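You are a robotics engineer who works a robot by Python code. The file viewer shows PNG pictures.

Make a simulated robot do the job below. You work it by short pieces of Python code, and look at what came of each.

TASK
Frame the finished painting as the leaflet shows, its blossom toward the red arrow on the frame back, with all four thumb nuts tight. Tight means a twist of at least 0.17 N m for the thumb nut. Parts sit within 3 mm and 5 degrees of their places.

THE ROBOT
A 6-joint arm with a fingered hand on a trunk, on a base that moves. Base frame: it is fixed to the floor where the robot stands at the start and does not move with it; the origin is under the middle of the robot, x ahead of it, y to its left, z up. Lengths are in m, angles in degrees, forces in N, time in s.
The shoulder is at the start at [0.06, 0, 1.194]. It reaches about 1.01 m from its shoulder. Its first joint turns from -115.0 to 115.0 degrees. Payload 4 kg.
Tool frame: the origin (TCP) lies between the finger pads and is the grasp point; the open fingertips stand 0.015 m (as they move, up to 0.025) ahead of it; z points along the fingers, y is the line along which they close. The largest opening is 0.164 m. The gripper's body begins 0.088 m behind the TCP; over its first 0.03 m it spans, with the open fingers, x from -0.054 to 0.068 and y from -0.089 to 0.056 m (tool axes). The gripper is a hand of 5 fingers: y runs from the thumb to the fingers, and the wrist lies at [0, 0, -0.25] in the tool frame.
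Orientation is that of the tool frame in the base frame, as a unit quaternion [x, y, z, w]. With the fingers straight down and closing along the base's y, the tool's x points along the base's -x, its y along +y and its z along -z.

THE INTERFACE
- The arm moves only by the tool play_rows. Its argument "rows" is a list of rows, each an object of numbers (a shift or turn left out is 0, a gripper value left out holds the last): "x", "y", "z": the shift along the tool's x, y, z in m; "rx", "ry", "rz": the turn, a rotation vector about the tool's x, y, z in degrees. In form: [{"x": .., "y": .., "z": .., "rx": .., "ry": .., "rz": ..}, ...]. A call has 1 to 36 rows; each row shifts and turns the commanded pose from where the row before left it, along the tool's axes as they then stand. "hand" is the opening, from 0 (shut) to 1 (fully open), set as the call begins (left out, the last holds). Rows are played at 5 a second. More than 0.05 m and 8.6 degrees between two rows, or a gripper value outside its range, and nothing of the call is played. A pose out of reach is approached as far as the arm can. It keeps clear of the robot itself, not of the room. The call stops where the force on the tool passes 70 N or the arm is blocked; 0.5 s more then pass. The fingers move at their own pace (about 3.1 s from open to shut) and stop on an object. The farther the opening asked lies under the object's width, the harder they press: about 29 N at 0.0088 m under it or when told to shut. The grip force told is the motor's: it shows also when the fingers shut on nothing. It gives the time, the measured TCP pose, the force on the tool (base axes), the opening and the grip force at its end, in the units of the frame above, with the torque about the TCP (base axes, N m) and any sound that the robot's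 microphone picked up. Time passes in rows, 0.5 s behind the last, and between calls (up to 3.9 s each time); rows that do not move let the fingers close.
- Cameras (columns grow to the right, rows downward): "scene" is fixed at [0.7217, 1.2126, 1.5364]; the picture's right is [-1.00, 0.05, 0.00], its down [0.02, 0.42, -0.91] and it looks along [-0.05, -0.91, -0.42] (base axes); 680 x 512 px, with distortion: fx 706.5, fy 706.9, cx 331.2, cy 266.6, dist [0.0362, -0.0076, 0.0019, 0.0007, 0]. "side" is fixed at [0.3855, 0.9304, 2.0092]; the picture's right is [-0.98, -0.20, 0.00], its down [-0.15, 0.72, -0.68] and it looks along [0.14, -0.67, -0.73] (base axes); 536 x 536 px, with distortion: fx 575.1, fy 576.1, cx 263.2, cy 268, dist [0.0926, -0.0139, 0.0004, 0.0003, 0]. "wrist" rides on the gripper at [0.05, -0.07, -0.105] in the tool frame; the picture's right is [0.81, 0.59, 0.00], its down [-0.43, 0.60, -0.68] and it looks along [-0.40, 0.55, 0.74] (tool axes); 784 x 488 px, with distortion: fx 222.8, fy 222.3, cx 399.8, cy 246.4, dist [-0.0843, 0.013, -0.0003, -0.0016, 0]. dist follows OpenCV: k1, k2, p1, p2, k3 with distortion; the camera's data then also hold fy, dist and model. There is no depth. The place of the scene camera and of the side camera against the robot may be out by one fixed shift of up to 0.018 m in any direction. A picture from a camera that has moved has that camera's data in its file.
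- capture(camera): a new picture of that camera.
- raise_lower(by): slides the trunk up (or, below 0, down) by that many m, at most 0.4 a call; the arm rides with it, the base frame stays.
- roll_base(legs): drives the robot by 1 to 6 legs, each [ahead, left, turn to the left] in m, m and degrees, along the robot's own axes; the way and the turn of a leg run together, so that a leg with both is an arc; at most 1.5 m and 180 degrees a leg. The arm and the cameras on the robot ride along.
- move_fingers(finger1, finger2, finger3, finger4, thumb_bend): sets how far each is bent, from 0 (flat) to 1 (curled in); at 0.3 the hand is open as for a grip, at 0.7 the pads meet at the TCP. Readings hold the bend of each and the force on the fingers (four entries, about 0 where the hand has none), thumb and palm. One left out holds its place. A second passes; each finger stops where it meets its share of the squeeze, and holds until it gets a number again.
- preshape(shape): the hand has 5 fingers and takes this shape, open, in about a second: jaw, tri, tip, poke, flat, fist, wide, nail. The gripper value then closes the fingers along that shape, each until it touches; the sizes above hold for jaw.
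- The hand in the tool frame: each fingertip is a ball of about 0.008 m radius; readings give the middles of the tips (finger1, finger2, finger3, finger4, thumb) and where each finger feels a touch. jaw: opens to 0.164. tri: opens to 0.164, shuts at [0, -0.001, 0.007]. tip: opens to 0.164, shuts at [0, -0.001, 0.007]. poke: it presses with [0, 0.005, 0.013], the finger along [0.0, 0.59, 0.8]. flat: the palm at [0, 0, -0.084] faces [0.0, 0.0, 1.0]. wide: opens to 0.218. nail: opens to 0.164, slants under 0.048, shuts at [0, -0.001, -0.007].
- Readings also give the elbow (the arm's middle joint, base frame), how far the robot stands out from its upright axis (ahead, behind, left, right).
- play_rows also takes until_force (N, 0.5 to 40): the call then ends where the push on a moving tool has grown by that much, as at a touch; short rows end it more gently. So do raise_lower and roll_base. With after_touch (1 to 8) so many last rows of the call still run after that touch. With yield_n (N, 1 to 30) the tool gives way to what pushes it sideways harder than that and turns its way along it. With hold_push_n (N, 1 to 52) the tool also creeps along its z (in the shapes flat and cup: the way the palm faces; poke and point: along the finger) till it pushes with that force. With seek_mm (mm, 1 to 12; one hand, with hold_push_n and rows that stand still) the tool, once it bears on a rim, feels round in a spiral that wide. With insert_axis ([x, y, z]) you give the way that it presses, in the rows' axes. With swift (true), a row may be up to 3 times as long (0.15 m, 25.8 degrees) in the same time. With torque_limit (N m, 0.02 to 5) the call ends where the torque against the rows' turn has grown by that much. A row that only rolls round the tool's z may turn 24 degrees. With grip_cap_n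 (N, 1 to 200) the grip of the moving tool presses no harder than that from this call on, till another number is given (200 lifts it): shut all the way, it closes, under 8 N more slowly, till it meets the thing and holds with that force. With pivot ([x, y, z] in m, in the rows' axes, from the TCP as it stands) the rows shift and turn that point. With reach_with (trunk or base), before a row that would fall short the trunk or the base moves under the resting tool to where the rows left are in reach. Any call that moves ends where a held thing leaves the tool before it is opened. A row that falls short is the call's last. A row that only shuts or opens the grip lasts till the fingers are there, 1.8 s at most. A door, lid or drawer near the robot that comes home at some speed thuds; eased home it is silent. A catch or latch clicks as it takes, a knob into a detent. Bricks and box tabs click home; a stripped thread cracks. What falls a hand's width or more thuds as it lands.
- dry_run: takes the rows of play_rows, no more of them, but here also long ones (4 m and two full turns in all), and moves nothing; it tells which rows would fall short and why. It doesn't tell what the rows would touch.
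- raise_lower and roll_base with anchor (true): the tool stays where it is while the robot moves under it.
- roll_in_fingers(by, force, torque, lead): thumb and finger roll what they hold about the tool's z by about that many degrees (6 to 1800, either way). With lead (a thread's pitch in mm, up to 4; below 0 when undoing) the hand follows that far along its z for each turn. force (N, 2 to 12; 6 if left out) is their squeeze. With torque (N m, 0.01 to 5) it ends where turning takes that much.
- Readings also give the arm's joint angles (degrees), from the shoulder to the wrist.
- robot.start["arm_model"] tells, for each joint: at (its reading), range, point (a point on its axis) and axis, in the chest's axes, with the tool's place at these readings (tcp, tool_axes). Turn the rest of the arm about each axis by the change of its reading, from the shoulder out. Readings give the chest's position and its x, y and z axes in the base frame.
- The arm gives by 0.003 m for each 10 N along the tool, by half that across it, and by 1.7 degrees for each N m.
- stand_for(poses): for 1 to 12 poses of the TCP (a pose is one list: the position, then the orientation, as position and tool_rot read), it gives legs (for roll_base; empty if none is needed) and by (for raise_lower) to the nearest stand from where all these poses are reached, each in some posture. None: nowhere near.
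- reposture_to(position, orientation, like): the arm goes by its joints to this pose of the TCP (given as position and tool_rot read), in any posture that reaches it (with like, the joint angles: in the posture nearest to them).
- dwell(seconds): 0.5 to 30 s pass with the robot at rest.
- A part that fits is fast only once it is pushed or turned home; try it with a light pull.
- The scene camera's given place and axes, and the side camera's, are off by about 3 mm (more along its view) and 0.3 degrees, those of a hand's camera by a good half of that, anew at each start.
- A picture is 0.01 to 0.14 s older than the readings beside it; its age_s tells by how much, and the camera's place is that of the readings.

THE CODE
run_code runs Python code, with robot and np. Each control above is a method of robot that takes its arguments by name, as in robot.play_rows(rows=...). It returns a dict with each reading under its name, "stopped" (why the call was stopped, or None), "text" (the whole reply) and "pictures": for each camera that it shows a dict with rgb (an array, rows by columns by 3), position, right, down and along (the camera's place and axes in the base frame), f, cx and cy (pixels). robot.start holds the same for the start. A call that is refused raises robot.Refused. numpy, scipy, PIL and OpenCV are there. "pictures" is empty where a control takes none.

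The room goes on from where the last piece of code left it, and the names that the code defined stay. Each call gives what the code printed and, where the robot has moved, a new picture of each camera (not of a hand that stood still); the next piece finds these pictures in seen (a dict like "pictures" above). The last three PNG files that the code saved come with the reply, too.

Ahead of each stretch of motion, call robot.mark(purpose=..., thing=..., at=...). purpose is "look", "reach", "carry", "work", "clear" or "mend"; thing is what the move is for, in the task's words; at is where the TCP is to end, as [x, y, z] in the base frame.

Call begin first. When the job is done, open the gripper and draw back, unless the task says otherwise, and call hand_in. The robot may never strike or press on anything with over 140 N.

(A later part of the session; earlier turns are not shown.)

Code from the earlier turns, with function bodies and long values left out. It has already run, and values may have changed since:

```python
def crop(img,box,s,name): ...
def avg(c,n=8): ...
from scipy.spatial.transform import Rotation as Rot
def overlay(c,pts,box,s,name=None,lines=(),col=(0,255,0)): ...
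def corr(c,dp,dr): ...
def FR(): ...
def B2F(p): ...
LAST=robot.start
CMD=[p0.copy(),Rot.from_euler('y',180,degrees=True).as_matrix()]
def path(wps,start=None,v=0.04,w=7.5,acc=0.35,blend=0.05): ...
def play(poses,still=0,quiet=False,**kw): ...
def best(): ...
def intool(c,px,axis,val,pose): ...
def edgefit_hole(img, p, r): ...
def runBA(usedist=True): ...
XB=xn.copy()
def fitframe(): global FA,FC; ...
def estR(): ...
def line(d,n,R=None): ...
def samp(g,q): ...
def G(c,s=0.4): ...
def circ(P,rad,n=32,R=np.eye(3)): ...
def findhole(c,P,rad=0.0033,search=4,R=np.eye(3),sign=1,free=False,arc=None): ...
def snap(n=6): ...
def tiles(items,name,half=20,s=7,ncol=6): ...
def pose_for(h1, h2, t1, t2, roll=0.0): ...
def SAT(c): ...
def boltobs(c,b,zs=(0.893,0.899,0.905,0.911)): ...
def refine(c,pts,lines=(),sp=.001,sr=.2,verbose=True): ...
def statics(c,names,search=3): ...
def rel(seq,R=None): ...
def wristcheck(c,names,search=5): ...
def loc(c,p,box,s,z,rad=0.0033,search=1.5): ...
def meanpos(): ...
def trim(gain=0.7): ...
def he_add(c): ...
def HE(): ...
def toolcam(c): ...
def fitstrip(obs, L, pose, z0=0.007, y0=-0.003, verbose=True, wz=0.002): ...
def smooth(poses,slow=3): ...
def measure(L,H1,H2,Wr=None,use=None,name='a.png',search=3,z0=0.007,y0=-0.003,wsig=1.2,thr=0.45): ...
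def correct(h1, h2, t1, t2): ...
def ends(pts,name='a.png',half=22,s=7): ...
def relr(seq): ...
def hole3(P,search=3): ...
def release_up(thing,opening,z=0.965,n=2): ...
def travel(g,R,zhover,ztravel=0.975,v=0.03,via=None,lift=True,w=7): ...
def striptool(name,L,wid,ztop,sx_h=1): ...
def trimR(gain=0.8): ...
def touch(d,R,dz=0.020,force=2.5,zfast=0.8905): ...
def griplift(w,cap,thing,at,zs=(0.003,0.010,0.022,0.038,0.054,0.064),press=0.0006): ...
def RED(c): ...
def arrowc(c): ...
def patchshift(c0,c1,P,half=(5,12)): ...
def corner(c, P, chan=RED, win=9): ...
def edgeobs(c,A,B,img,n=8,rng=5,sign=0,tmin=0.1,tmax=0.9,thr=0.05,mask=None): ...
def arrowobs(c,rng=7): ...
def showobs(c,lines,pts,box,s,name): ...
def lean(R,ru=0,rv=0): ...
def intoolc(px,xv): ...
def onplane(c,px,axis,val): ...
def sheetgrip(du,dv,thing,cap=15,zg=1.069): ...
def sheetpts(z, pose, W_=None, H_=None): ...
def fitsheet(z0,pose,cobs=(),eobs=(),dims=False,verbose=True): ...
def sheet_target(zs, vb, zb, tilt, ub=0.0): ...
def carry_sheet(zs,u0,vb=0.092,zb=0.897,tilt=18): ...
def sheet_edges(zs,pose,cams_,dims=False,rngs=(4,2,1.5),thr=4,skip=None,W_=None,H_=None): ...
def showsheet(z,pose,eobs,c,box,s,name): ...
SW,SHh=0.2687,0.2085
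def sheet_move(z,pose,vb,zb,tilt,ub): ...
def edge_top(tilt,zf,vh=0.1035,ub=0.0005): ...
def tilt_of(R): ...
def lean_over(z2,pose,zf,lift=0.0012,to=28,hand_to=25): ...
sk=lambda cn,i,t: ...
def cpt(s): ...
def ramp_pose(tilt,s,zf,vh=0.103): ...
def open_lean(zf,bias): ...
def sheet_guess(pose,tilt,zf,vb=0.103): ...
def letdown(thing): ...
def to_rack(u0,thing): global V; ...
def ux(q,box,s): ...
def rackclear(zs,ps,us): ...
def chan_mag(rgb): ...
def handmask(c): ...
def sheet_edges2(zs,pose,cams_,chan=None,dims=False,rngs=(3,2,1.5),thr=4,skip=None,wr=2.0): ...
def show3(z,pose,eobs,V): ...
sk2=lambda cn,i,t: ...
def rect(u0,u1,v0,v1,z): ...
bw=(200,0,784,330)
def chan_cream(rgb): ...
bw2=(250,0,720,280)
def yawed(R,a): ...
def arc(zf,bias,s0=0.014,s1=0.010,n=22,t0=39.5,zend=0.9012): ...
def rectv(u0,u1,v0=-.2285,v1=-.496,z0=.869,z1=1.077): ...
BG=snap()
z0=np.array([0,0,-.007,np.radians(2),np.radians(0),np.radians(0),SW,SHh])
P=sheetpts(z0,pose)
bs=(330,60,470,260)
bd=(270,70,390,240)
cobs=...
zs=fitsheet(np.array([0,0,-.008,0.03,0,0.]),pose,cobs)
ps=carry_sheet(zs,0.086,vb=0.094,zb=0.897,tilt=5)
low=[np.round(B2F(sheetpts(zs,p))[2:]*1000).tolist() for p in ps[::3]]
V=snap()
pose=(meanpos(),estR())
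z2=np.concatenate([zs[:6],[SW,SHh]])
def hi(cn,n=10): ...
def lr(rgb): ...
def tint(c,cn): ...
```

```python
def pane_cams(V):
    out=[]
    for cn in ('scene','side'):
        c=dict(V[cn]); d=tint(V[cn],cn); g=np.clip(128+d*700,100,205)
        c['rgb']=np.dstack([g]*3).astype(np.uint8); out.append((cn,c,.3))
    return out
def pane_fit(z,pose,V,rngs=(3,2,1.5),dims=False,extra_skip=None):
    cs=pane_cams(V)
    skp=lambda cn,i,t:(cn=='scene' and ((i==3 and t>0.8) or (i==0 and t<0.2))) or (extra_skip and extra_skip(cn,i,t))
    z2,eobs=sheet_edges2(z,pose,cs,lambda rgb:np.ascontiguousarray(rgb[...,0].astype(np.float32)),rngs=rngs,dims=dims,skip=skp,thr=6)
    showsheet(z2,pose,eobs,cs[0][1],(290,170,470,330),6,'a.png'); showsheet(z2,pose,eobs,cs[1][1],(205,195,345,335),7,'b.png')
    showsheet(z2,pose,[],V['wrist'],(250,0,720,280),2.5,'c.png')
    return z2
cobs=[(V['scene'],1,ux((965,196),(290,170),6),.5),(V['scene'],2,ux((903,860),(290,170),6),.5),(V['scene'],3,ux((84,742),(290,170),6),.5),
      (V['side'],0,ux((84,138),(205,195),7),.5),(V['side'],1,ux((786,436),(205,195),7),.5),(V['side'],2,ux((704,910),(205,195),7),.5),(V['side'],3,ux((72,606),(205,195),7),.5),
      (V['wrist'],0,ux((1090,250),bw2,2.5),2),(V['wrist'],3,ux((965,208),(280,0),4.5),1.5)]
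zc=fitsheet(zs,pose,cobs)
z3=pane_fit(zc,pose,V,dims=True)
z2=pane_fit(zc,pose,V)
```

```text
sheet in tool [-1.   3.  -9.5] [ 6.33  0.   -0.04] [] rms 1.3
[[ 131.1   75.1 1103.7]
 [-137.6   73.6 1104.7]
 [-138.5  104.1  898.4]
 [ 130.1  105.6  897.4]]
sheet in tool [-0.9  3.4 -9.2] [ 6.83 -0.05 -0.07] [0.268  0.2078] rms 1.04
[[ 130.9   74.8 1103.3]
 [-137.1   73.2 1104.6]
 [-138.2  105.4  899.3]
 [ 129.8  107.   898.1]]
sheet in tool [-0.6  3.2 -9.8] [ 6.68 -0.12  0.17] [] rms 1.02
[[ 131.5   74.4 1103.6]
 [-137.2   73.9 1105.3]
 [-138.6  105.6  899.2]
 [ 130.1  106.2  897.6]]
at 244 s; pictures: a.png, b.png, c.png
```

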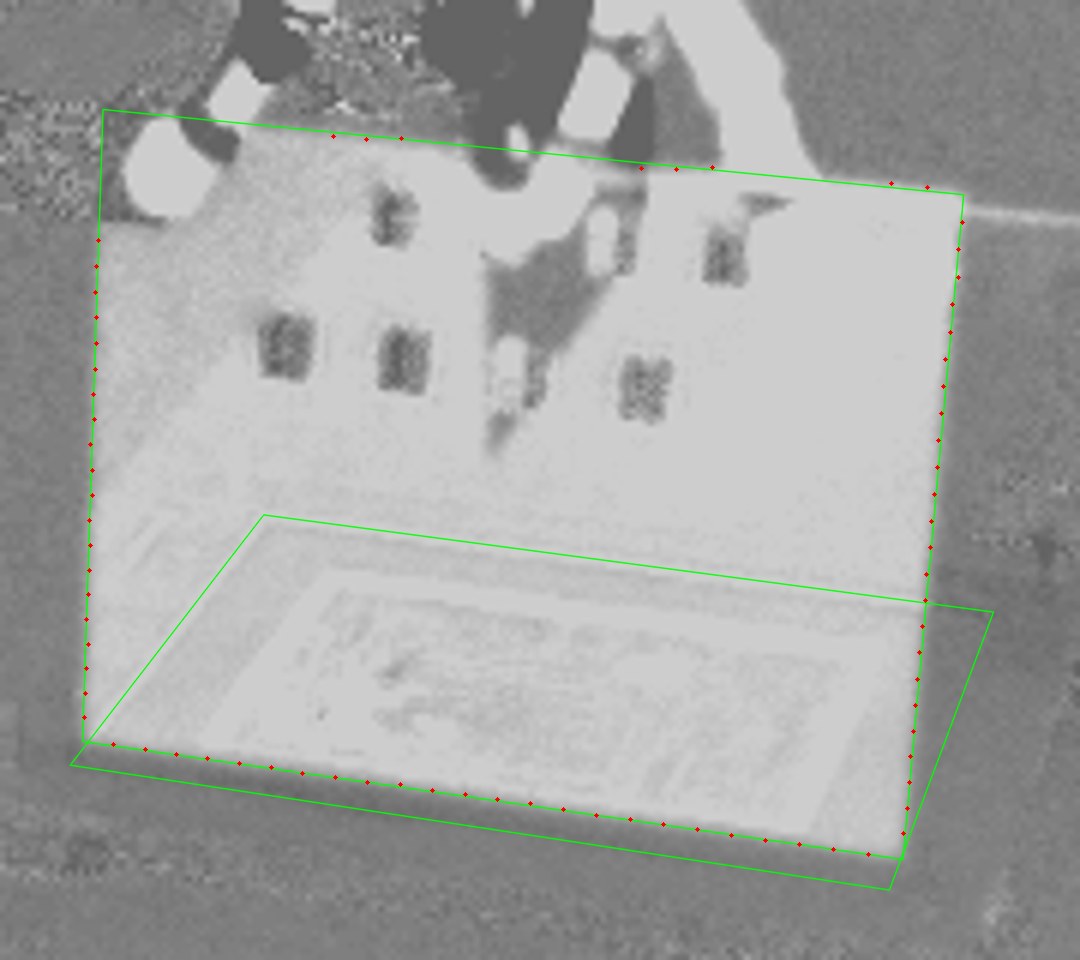

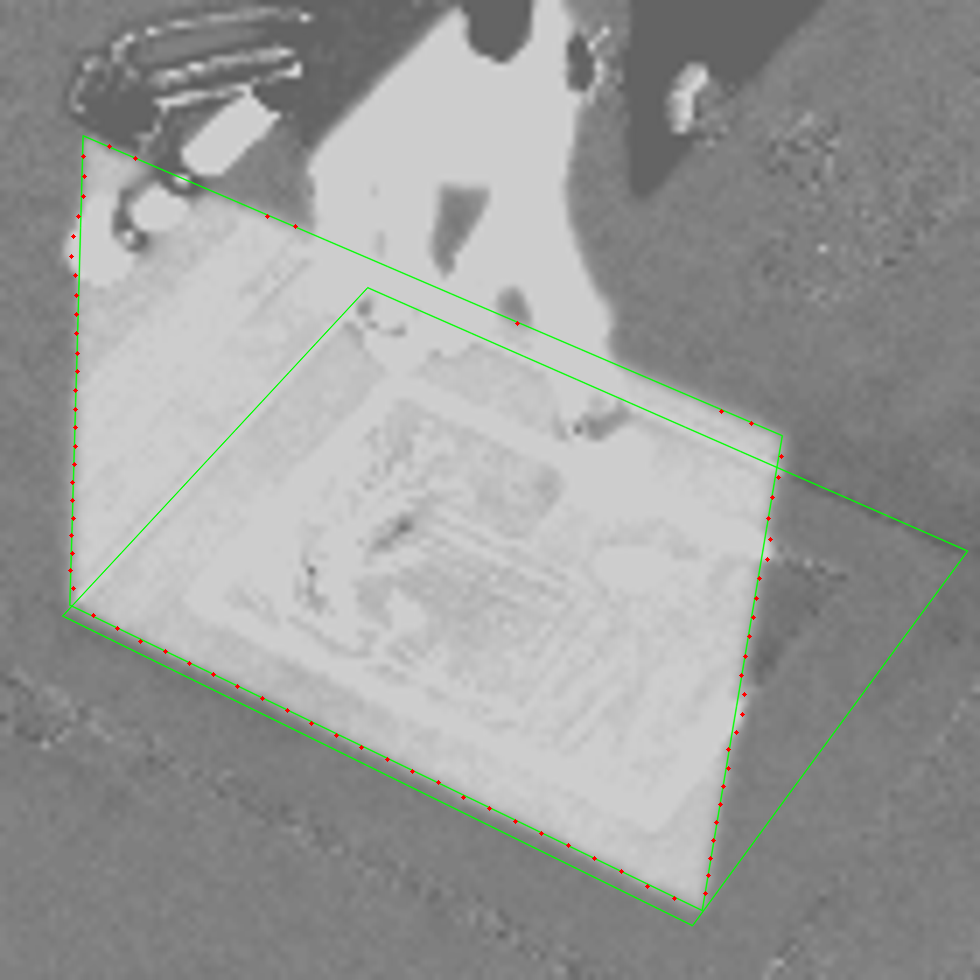

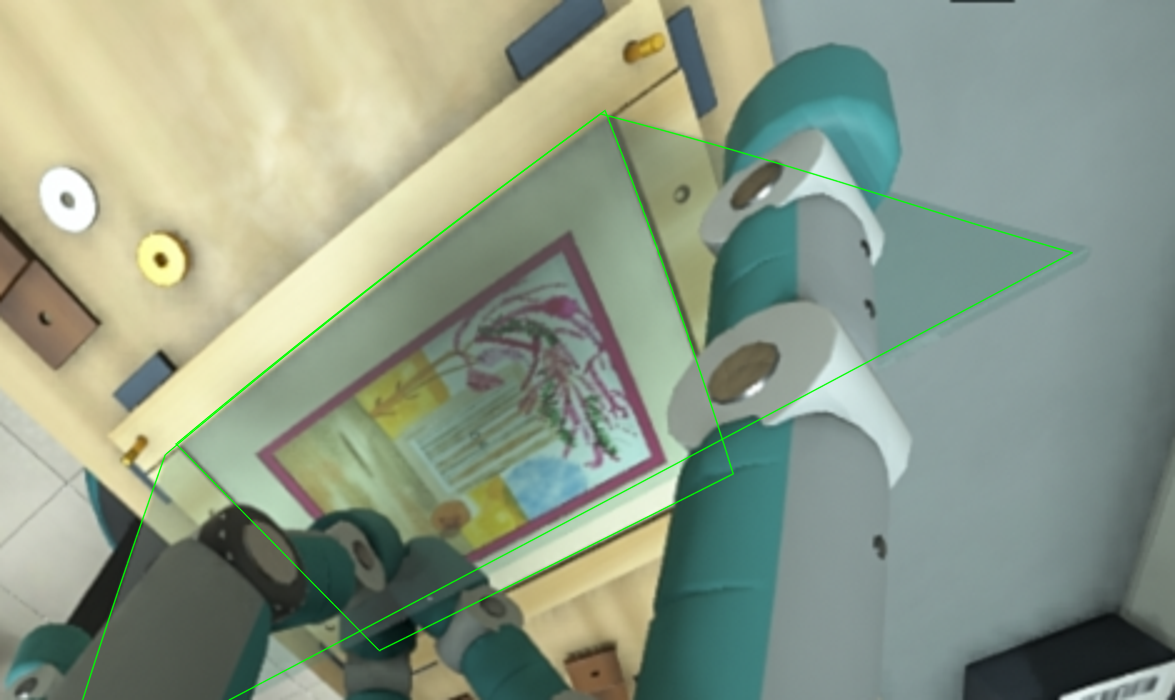

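```python
zm=z2.copy(); zm[:6]=(z2[:6]+zc[:6]+z3[:6])/3
p,R=sheet_move(zm,pose,0.1005,0.8912,8.7,0.0)
print(np.round((p-CMD[0])@FR()*1000,1),np.round(np.degrees(Rot.from_matrix(R@CMD[1].T).as_rotvec())@FR(),2))
play(path([(p,R)],v=0.003,w=0.6,acc=0.6),still=2)
def pane_snap():
    V=snap(); V['scene']=hi('scene'); V['side']=hi('side'); return V
V=pane_snap(); pose=(meanpos(),estR())
z3=pane_fit(z2,pose,V,dims=True); z2=pane_fit(z2,pose,V)
```

```text
[ 3.1 -5.2 -6.9] [ 0.   -0.28 -0.26]
t 245.8 stop None | F-frame [  -0.3   72.2 1088.4] yaw -89.97 z [-0.001   0.0384 -0.9993] | err [-1.1  0.   0.3] [0.1  0.17 0.03] 
   f [ 0.2  1.1 -1. ] tq [-0.039  0.017  0.   ] w 0.0001 g 20.0 ff [0.0, 17.3, 16.9, 0.0, 19.7, 0.0] q [1.0, 31.9, 0.0, 106.0, 3.0, 41.4, 107.4]
   > mean force: [-0.27, -0.34, -1.61]
   > touch: [-, [0.0031, 0.0057, 0.0086], [-0.0028, 0.0052, 0.0075], -, [0.0001, 0.0011, 0.0064]]
   > joints allow a turn about the tool's z of: [60.0, -280.0]
sheet in tool [ -0.4   2.3 -10.1] [ 6.48 -0.31  0.09] [0.2683 0.2092] rms 0.97
[[ 133.3   69.3 1097.1]
 [-135.    69.7 1098.9]
 [-136.3  101.   892. ]
 [ 132.   100.6  890.3]]
sheet in tool [-0.1  2.9 -9.5] [ 6.74 -0.42  0.25] [] rms 0.98
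[[ 133.8   68.4 1096.2]
 [-134.9   69.4 1098.5]
 [-136.5  101.6  892.5]
 [ 132.2  100.5  890.2]]
at 246 s; pictures: scene, wrist, side, a.png, b.png, c.png
```

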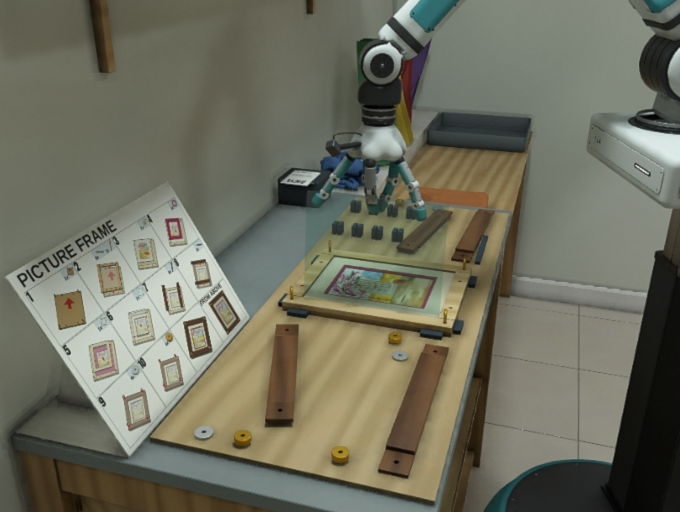

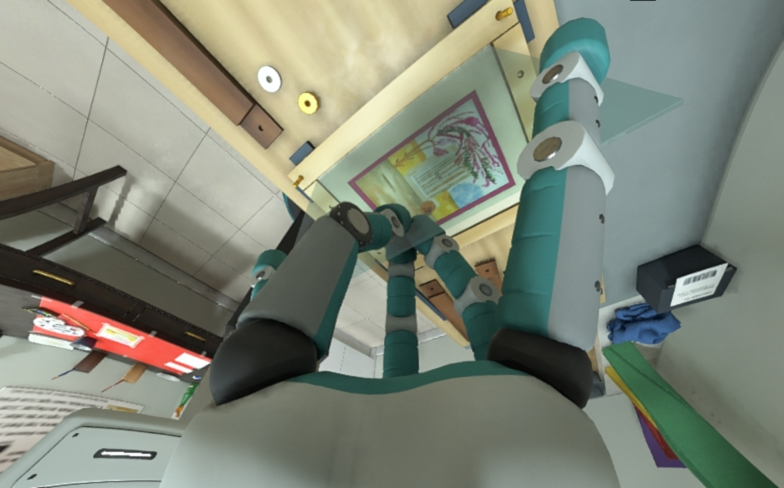

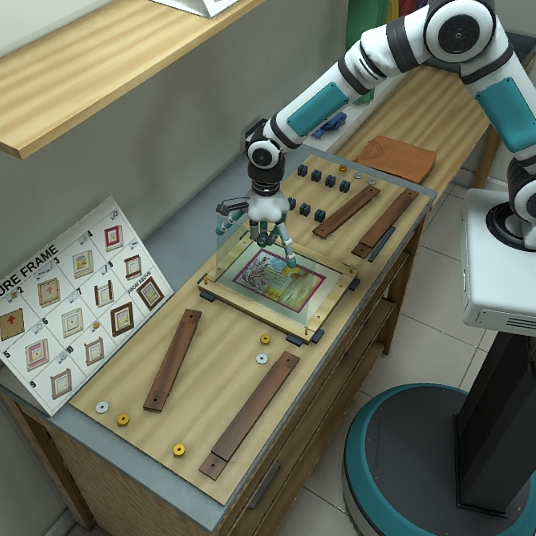

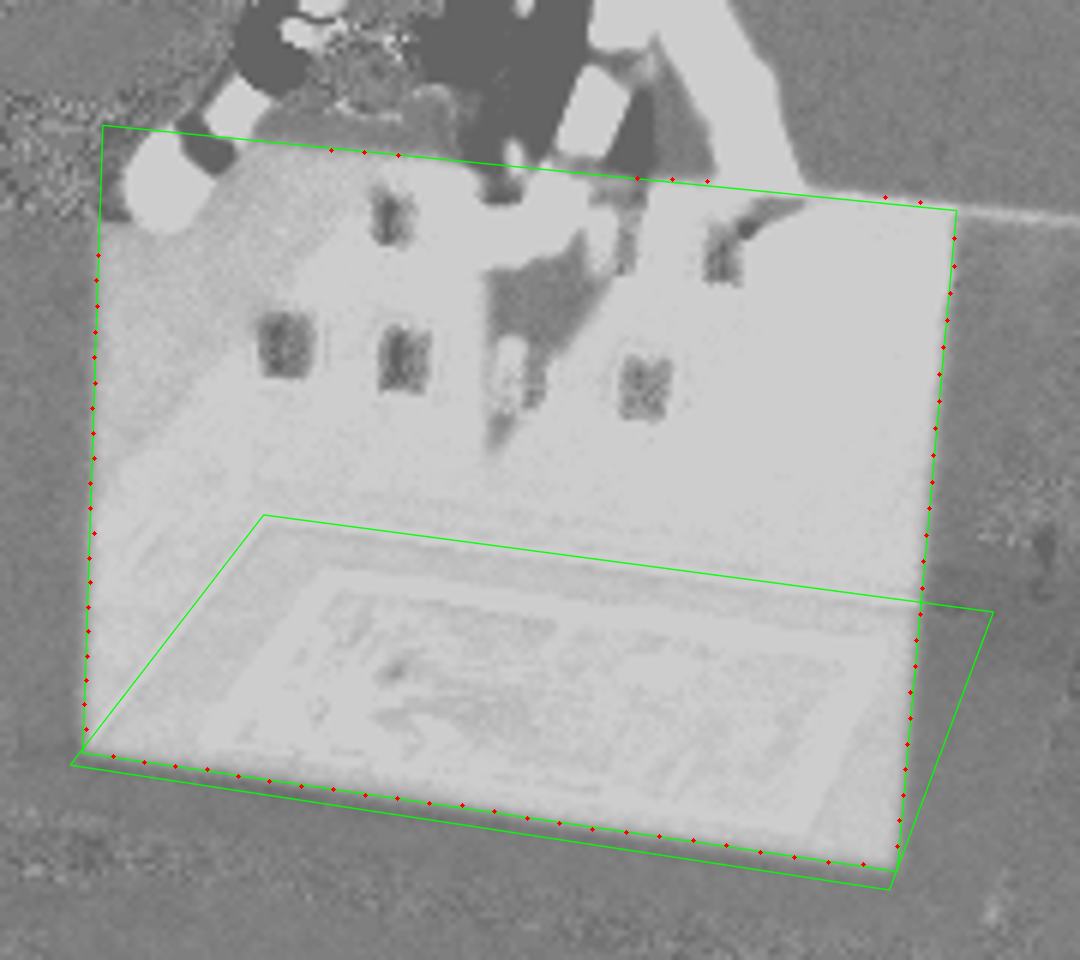

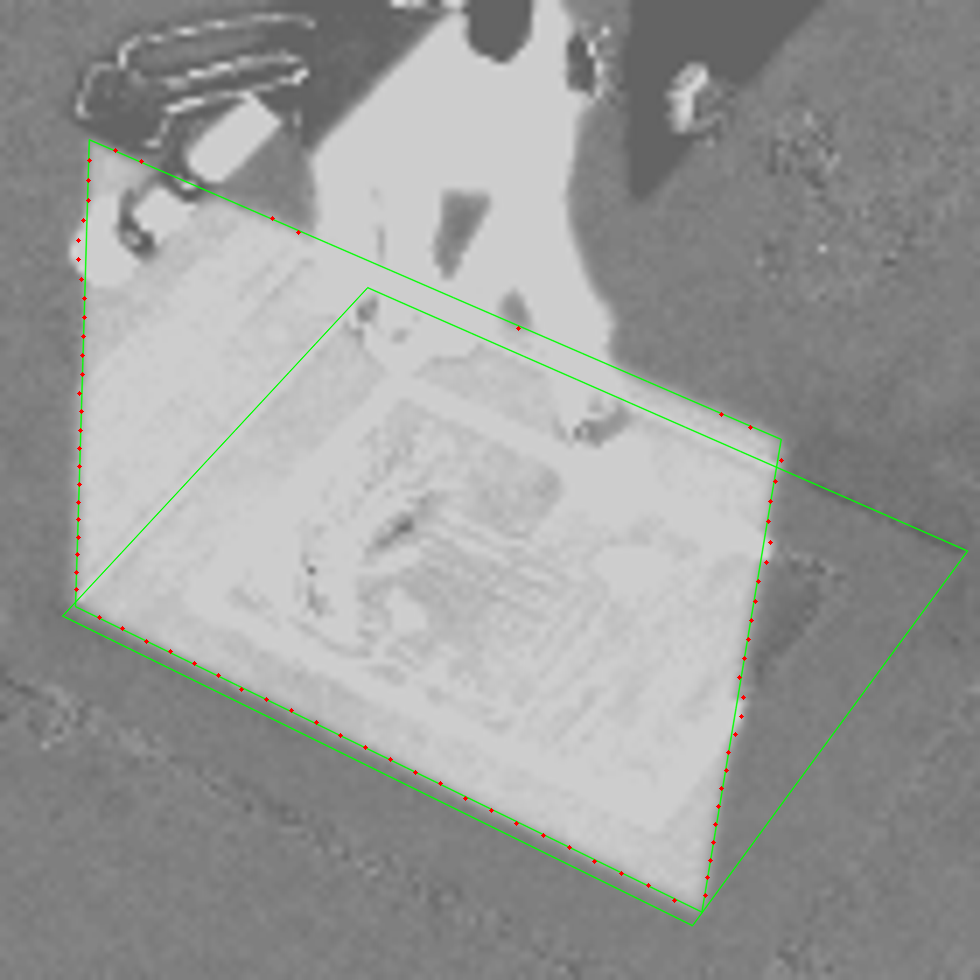

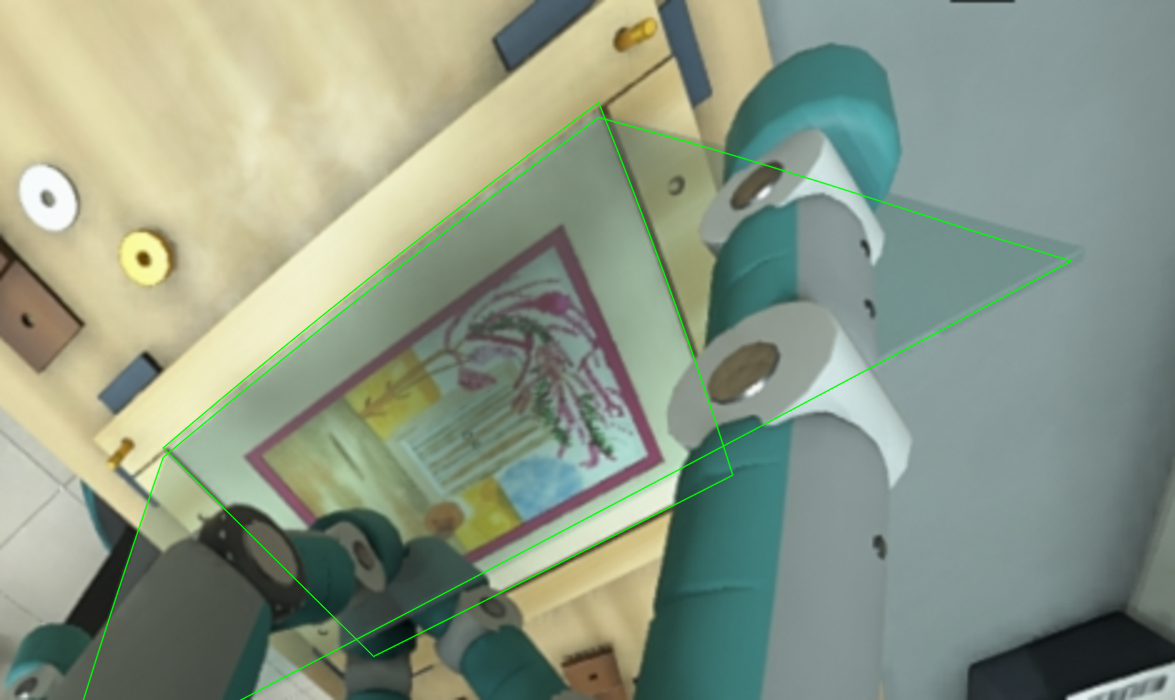

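```python
p0_=CMD[0].copy(); R0_=CMD[1].copy()
r=play([(p0_+FR()@np.array([0.4,0.3,-0.6])/1000,lean(R0_,ru=0,rv=-0.25)),(p0_+FR()@np.array([0.8,0.6,-1.4])/1000,lean(R0_,ru=0,rv=-0.45))],still=1)
V=pane_snap(); pose=(meanpos(),estR())
z3=pane_fit(z2,pose,V,dims=True); z2=pane_fit(z2,pose,V)
crop(V['wrist']['rgb'],(280,0,560,230),4.5,'c.png')
```

```text
t 246.6 stop None | F-frame [   0.9   74.4 1087.8] yaw -89.98 z [ 0.0096  0.0363 -0.9993] | err [-0.8  1.7  1.1] [-0.02  0.02 -0.  ] 
   f [ 0.5  0.4 -1.9] tq [-0.039  0.017  0.02 ] w 0.0001 g 19.8 ff [0.0, 17.3, 16.8, 0.1, 19.7, 0.1] q [0.9, 32.0, 0.0, 106.0, 2.9, 40.7, 107.6]
   > touch: [-, [0.003, 0.0048, 0.0069], [-0.0035, 0.005, 0.0082], -, [-0.0002, 0.0014, 0.0064]]
   > joints allow a turn about the tool's z of: [60.0, -280.0]
sheet in tool [-1.2  2.8 -9.4] [ 6.64 -0.24 -0.18] [0.2678 0.2086] rms 1.0
[[ 133.9   71.2 1097.2]
 [-133.8   70.5 1095.7]
 [-132.8  102.3  889.6]
 [ 135.   103.   891.1]]
sheet in tool [-0.7  3.2 -9.1] [ 6.74 -0.38  0.14] [] rms 1.02
[[ 134.8   70.  1096.6]
 [-133.9   70.8 1095.9]
 [-133.2  102.9  889.9]
 [ 135.5  102.2  890.6]]
at 247 s; pictures: scene, wrist, side, a.png, b.png, c.png
```

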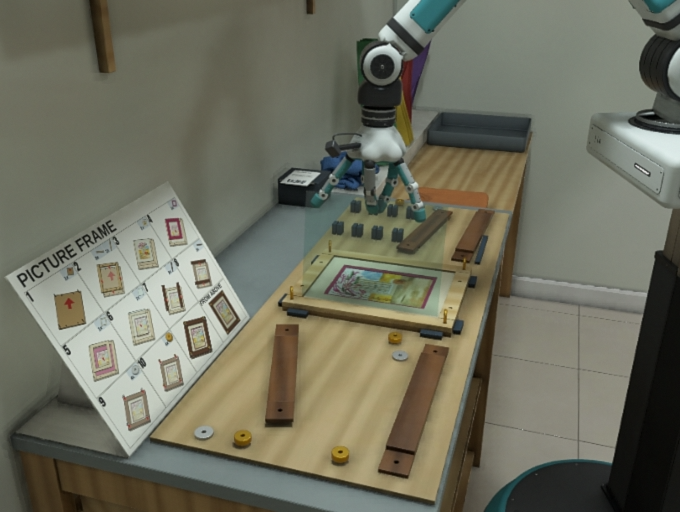

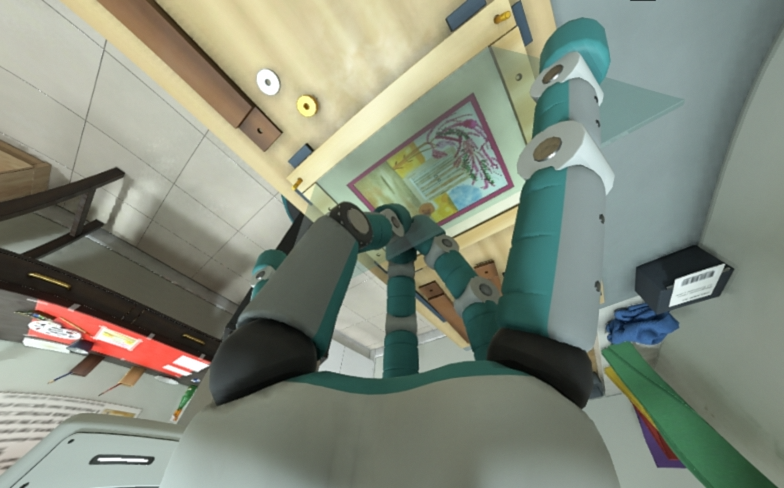

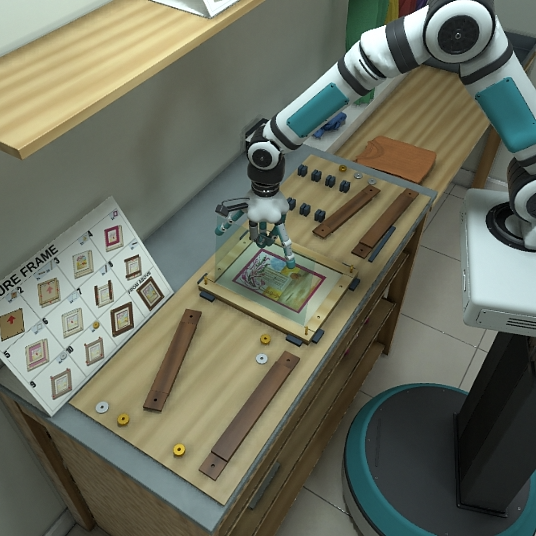

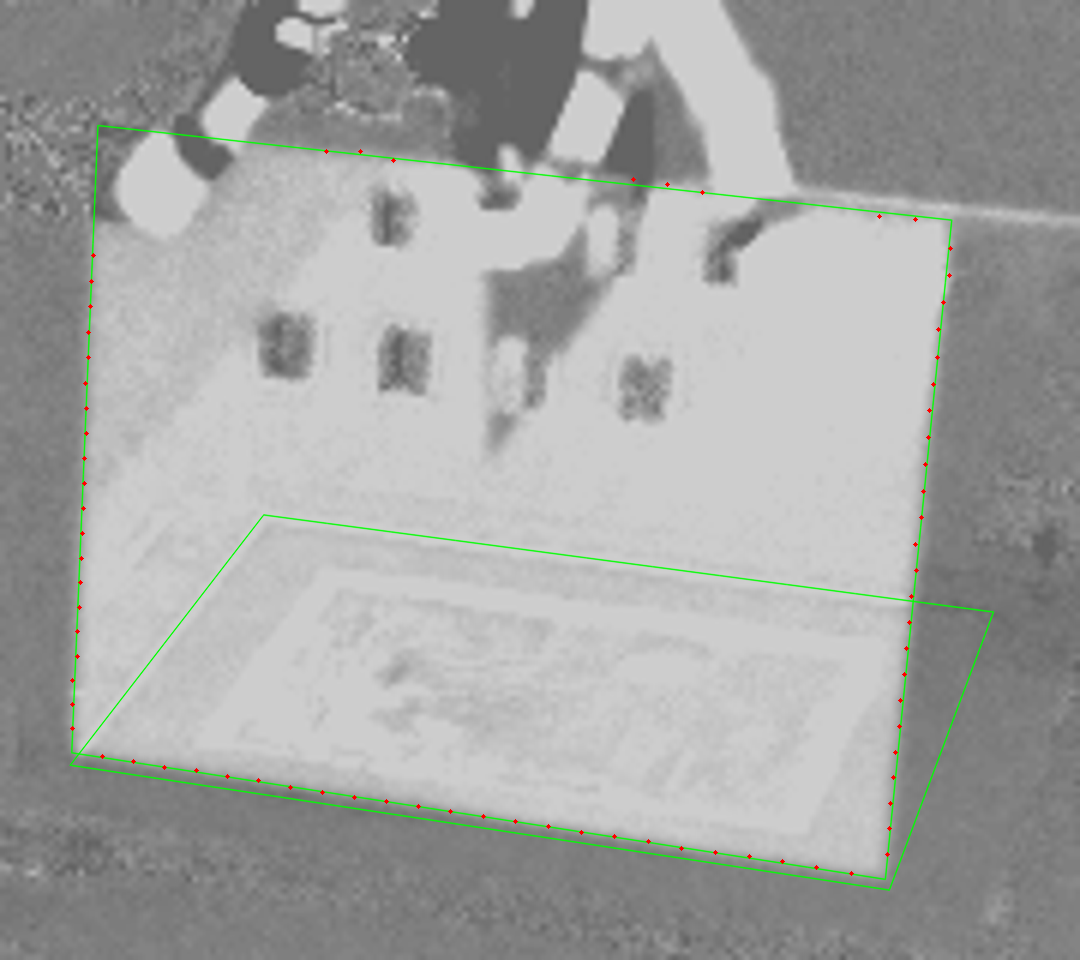

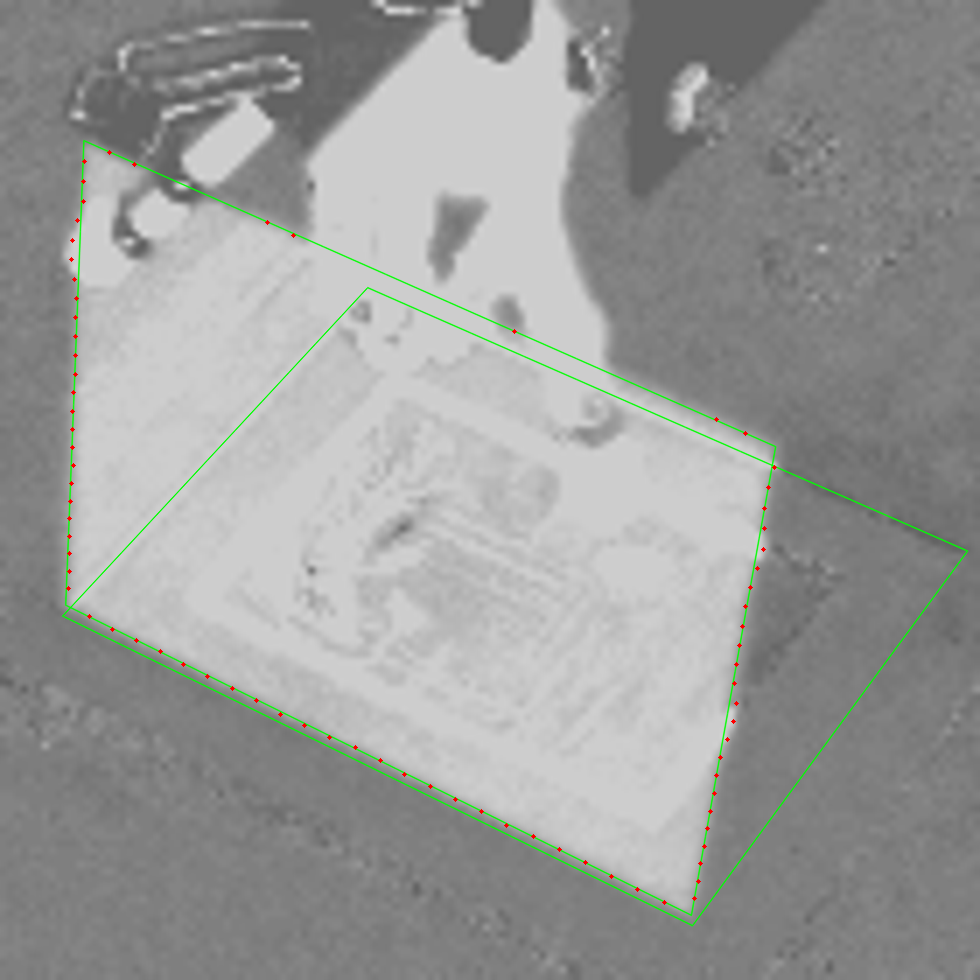

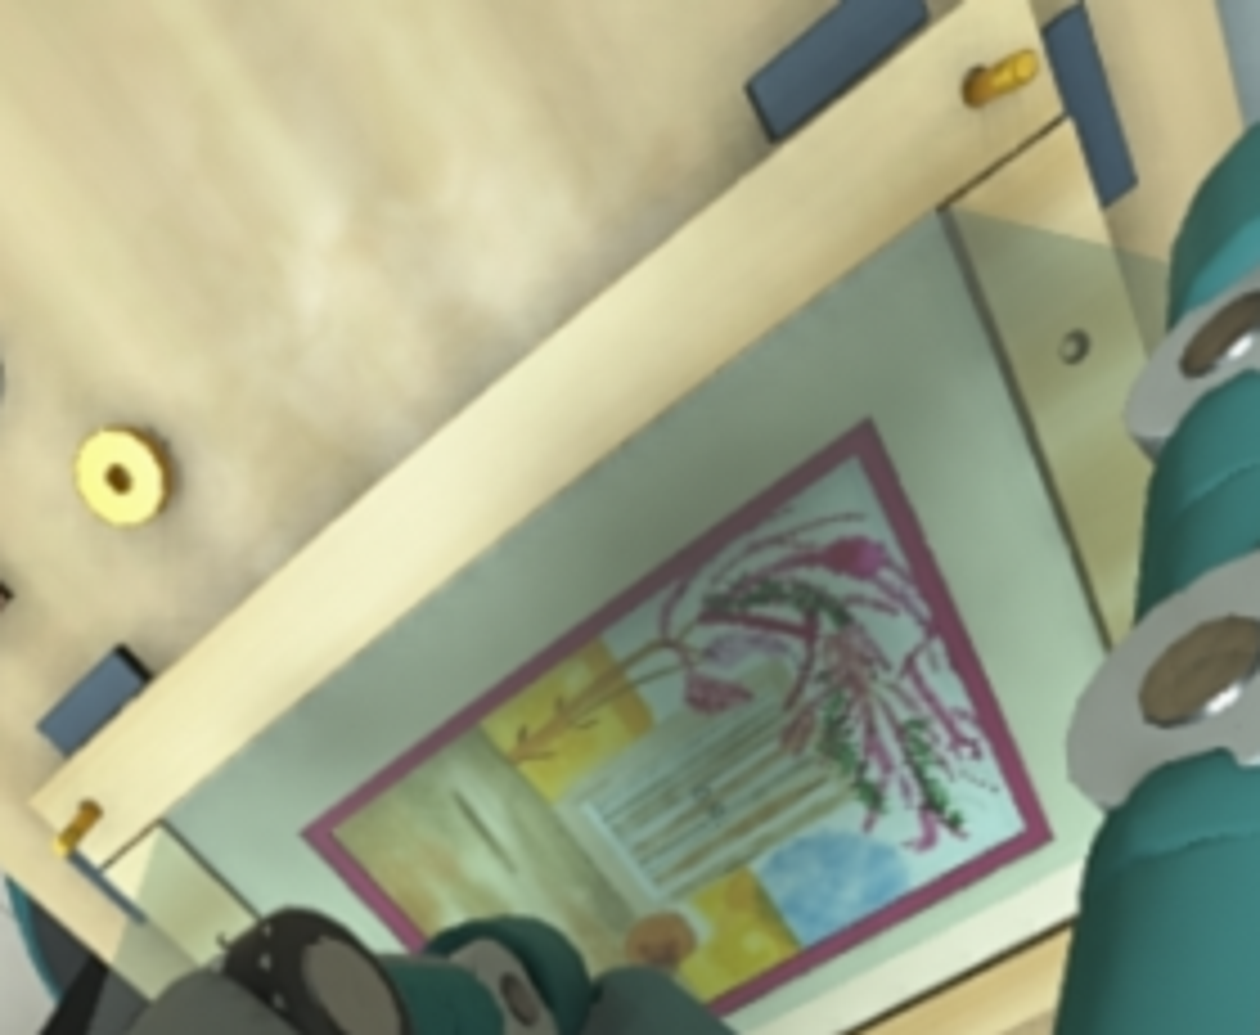

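```python
r=play(rel([(-0.5,-0.8,-0.6),(-0.8,-1.4,-1.8),(-0.8,-1.5,-3.2),(-0.8,-1.5,-4.4)]),until_force=3)
V=pane_snap(); pose=(meanpos(),estR())
z3=pane_fit(z2,pose,V,dims=True,extra_skip=sk); z2=pane_fit(z2,pose,V,extra_skip=sk)
crop(V['wrist']['rgb'],(280,0,560,230),4.5,'c.png')
```

```text
t 247.9 stop None | F-frame [   0.5   71.5 1082.7] yaw -89.98 z [ 0.0096  0.0363 -0.9993] | err [-0.3  0.3  0.4] [-0.02  0.02 -0.  ] 
   f [ 0.9 -0.4 -0.7] tq [ 0.004 -0.009 -0.02 ] w 0.0001 g 20.5 ff [0.1, 17.4, 16.9, 0.1, 19.8, 0.0] q [1.1, 32.2, 0.0, 106.3, 2.9, 40.2, 107.3]
   > touch: [-, [0.0031, 0.0048, 0.0082], [-0.0029, 0.0047, 0.0082], -, [0.0007, 0.0008, 0.0056]]
   > joints allow a turn about the tool's z of: [60.0, -280.0]
sheet in tool [-1.7  1.4 -9.3] [ 5.92  0.01 -0.08] [0.2681 0.2085] rms 1.18
[[ 133.    69.8 1093.5]
 [-135.    69.5 1090.8]
 [-133.    98.7  884.4]
 [ 135.    98.9  887.1]]
sheet in tool [-1.5  1.6 -9.2] [ 5.88 -0.01  0.19] [] rms 1.17
[[ 133.5   69.  1093.3]
 [-135.2   70.  1090.8]
 [-133.2   98.9  884.4]
 [ 135.5   97.9  886.8]]
at 248 s; pictures: scene, wrist, side, a.png, b.png, c.png
```

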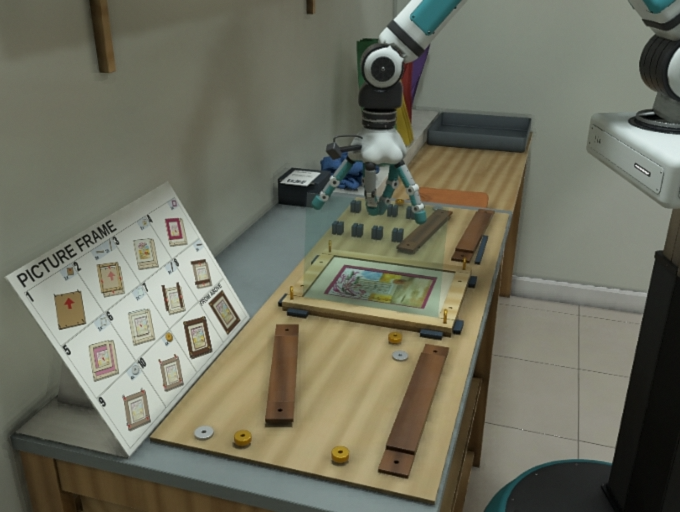

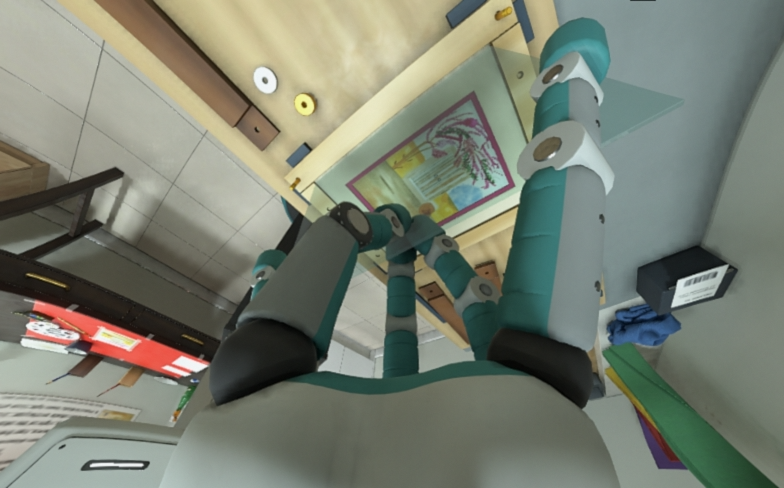

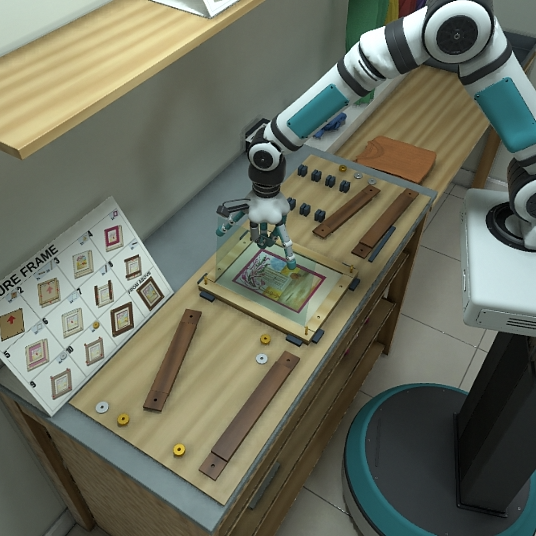

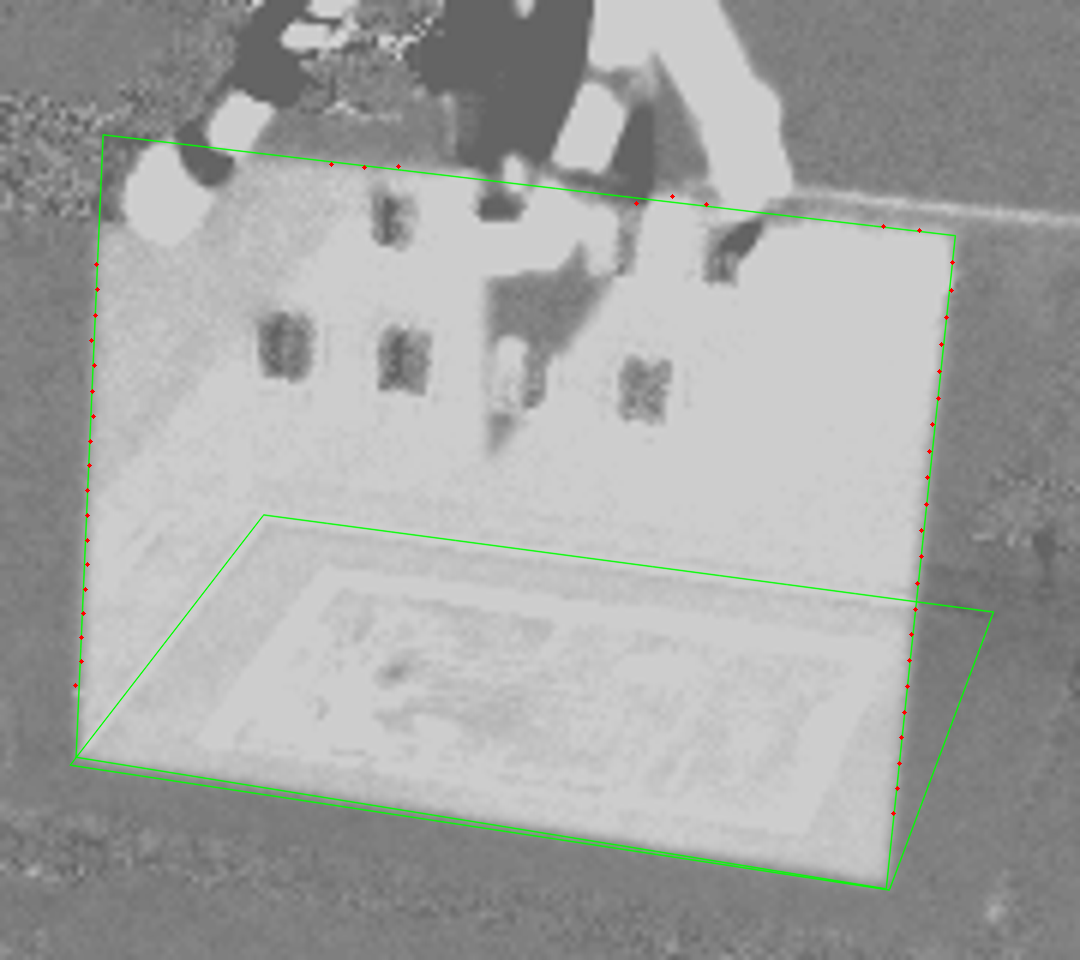

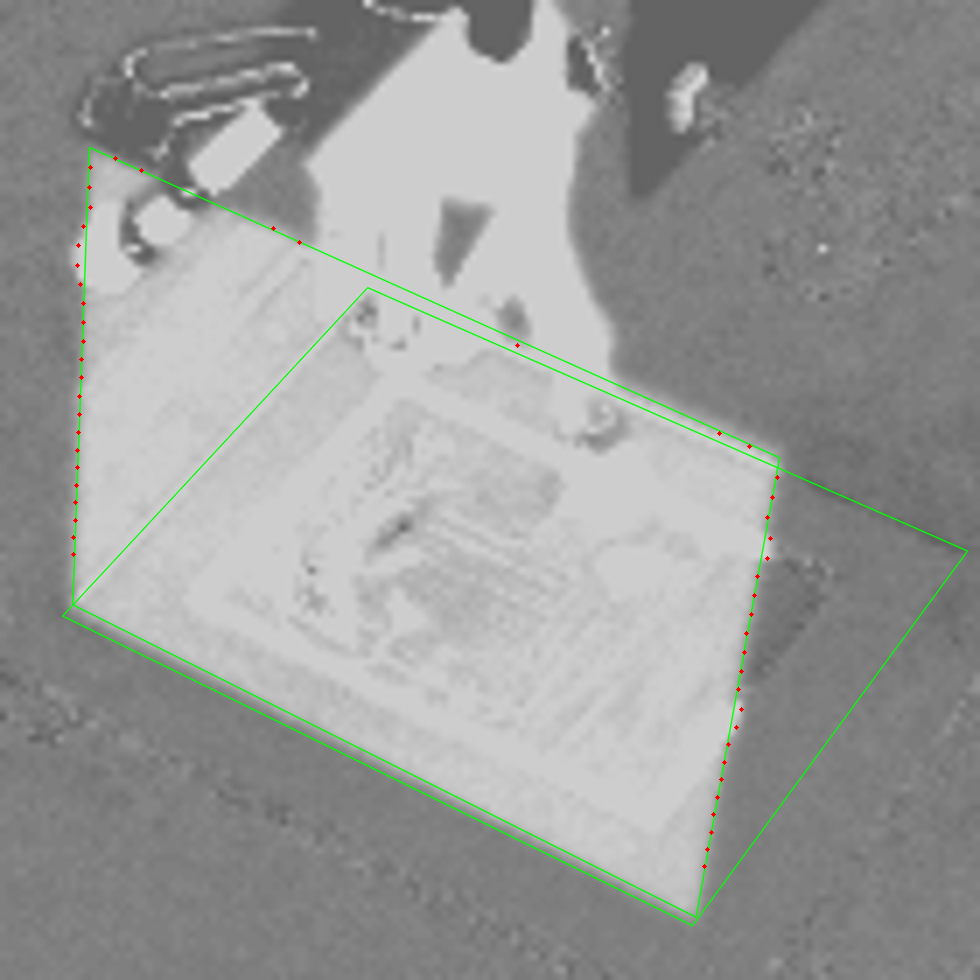

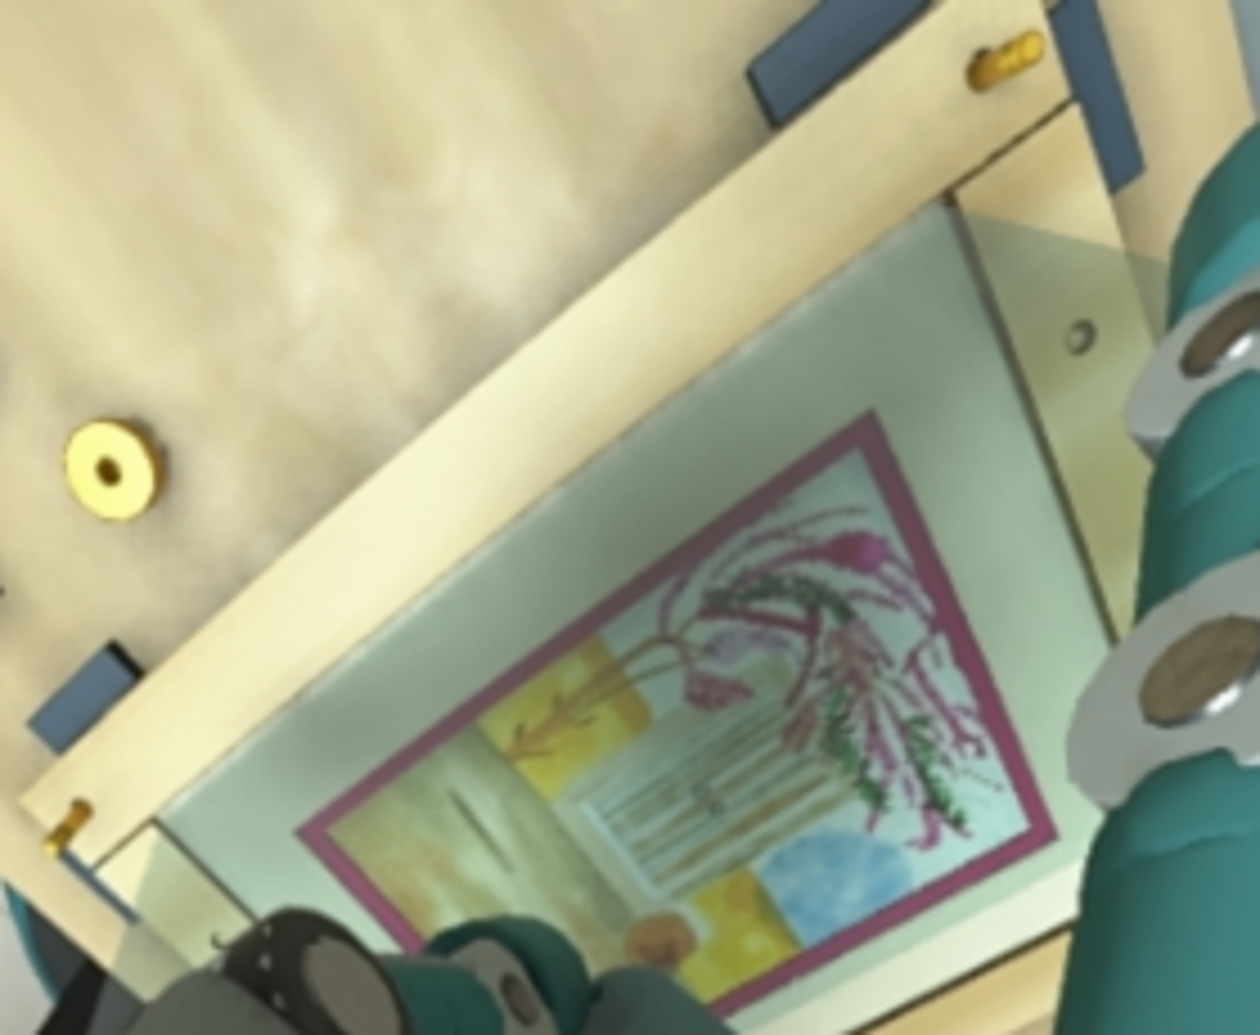

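```python
r=play(rel([(-0.8,0.2,0.3),(-1.5,0.4,0.4),(-1.7,0.5,0.2)]),still=1)
V=pane_snap(); pose=(meanpos(),estR())
z3=pane_fit(z2,pose,V,dims=True,extra_skip=sk); z2=pane_fit(z2,pose,V,extra_skip=sk)
crop(V['wrist']['rgb'],(280,0,560,230),4.5,'c.png')
```

```text
t 248.8 stop None | F-frame [  -1.    71.7 1082.5] yaw -89.98 z [ 0.0096  0.0363 -0.9993] | err [-0.2 -0.1 -0. ] [-0.02  0.02 -0.  ] 
   f [ 0.1 -0.2 -2. ] tq [-0.019 -0.007 -0.03 ] w 0.0001 g 19.7 ff [0.1, 17.4, 16.8, 0.0, 19.7, 0.0] q [1.0, 32.1, 0.0, 106.5, 2.9, 40.1, 107.4]
   > touch: [-, [0.0018, 0.0049, 0.0084], [-0.0033, 0.0052, 0.0079], -, [0.0004, 0.0015, 0.006]]
   > joints allow a turn about the tool's z of: [60.0, -280.0]
sheet in tool [-1.4  0.9 -9.7] [ 5.74 -0.01 -0.04] [0.2681 0.2085] rms 1.13
[[ 132.    70.5 1093.7]
 [-136.1   70.4 1091.2]
 [-134.2   98.9  884.7]
 [ 133.9   99.   887.2]]
sheet in tool [-1.1  1.1 -9.6] [ 5.76 -0.06  0.2 ] [] rms 1.13
[[ 132.5   69.7 1093.5]
 [-136.2   70.8 1091.3]
 [-134.4   99.3  884.8]
 [ 134.3   98.3  887. ]]
at 249 s; pictures: scene, wrist, side, a.png, b.png, c.png
```

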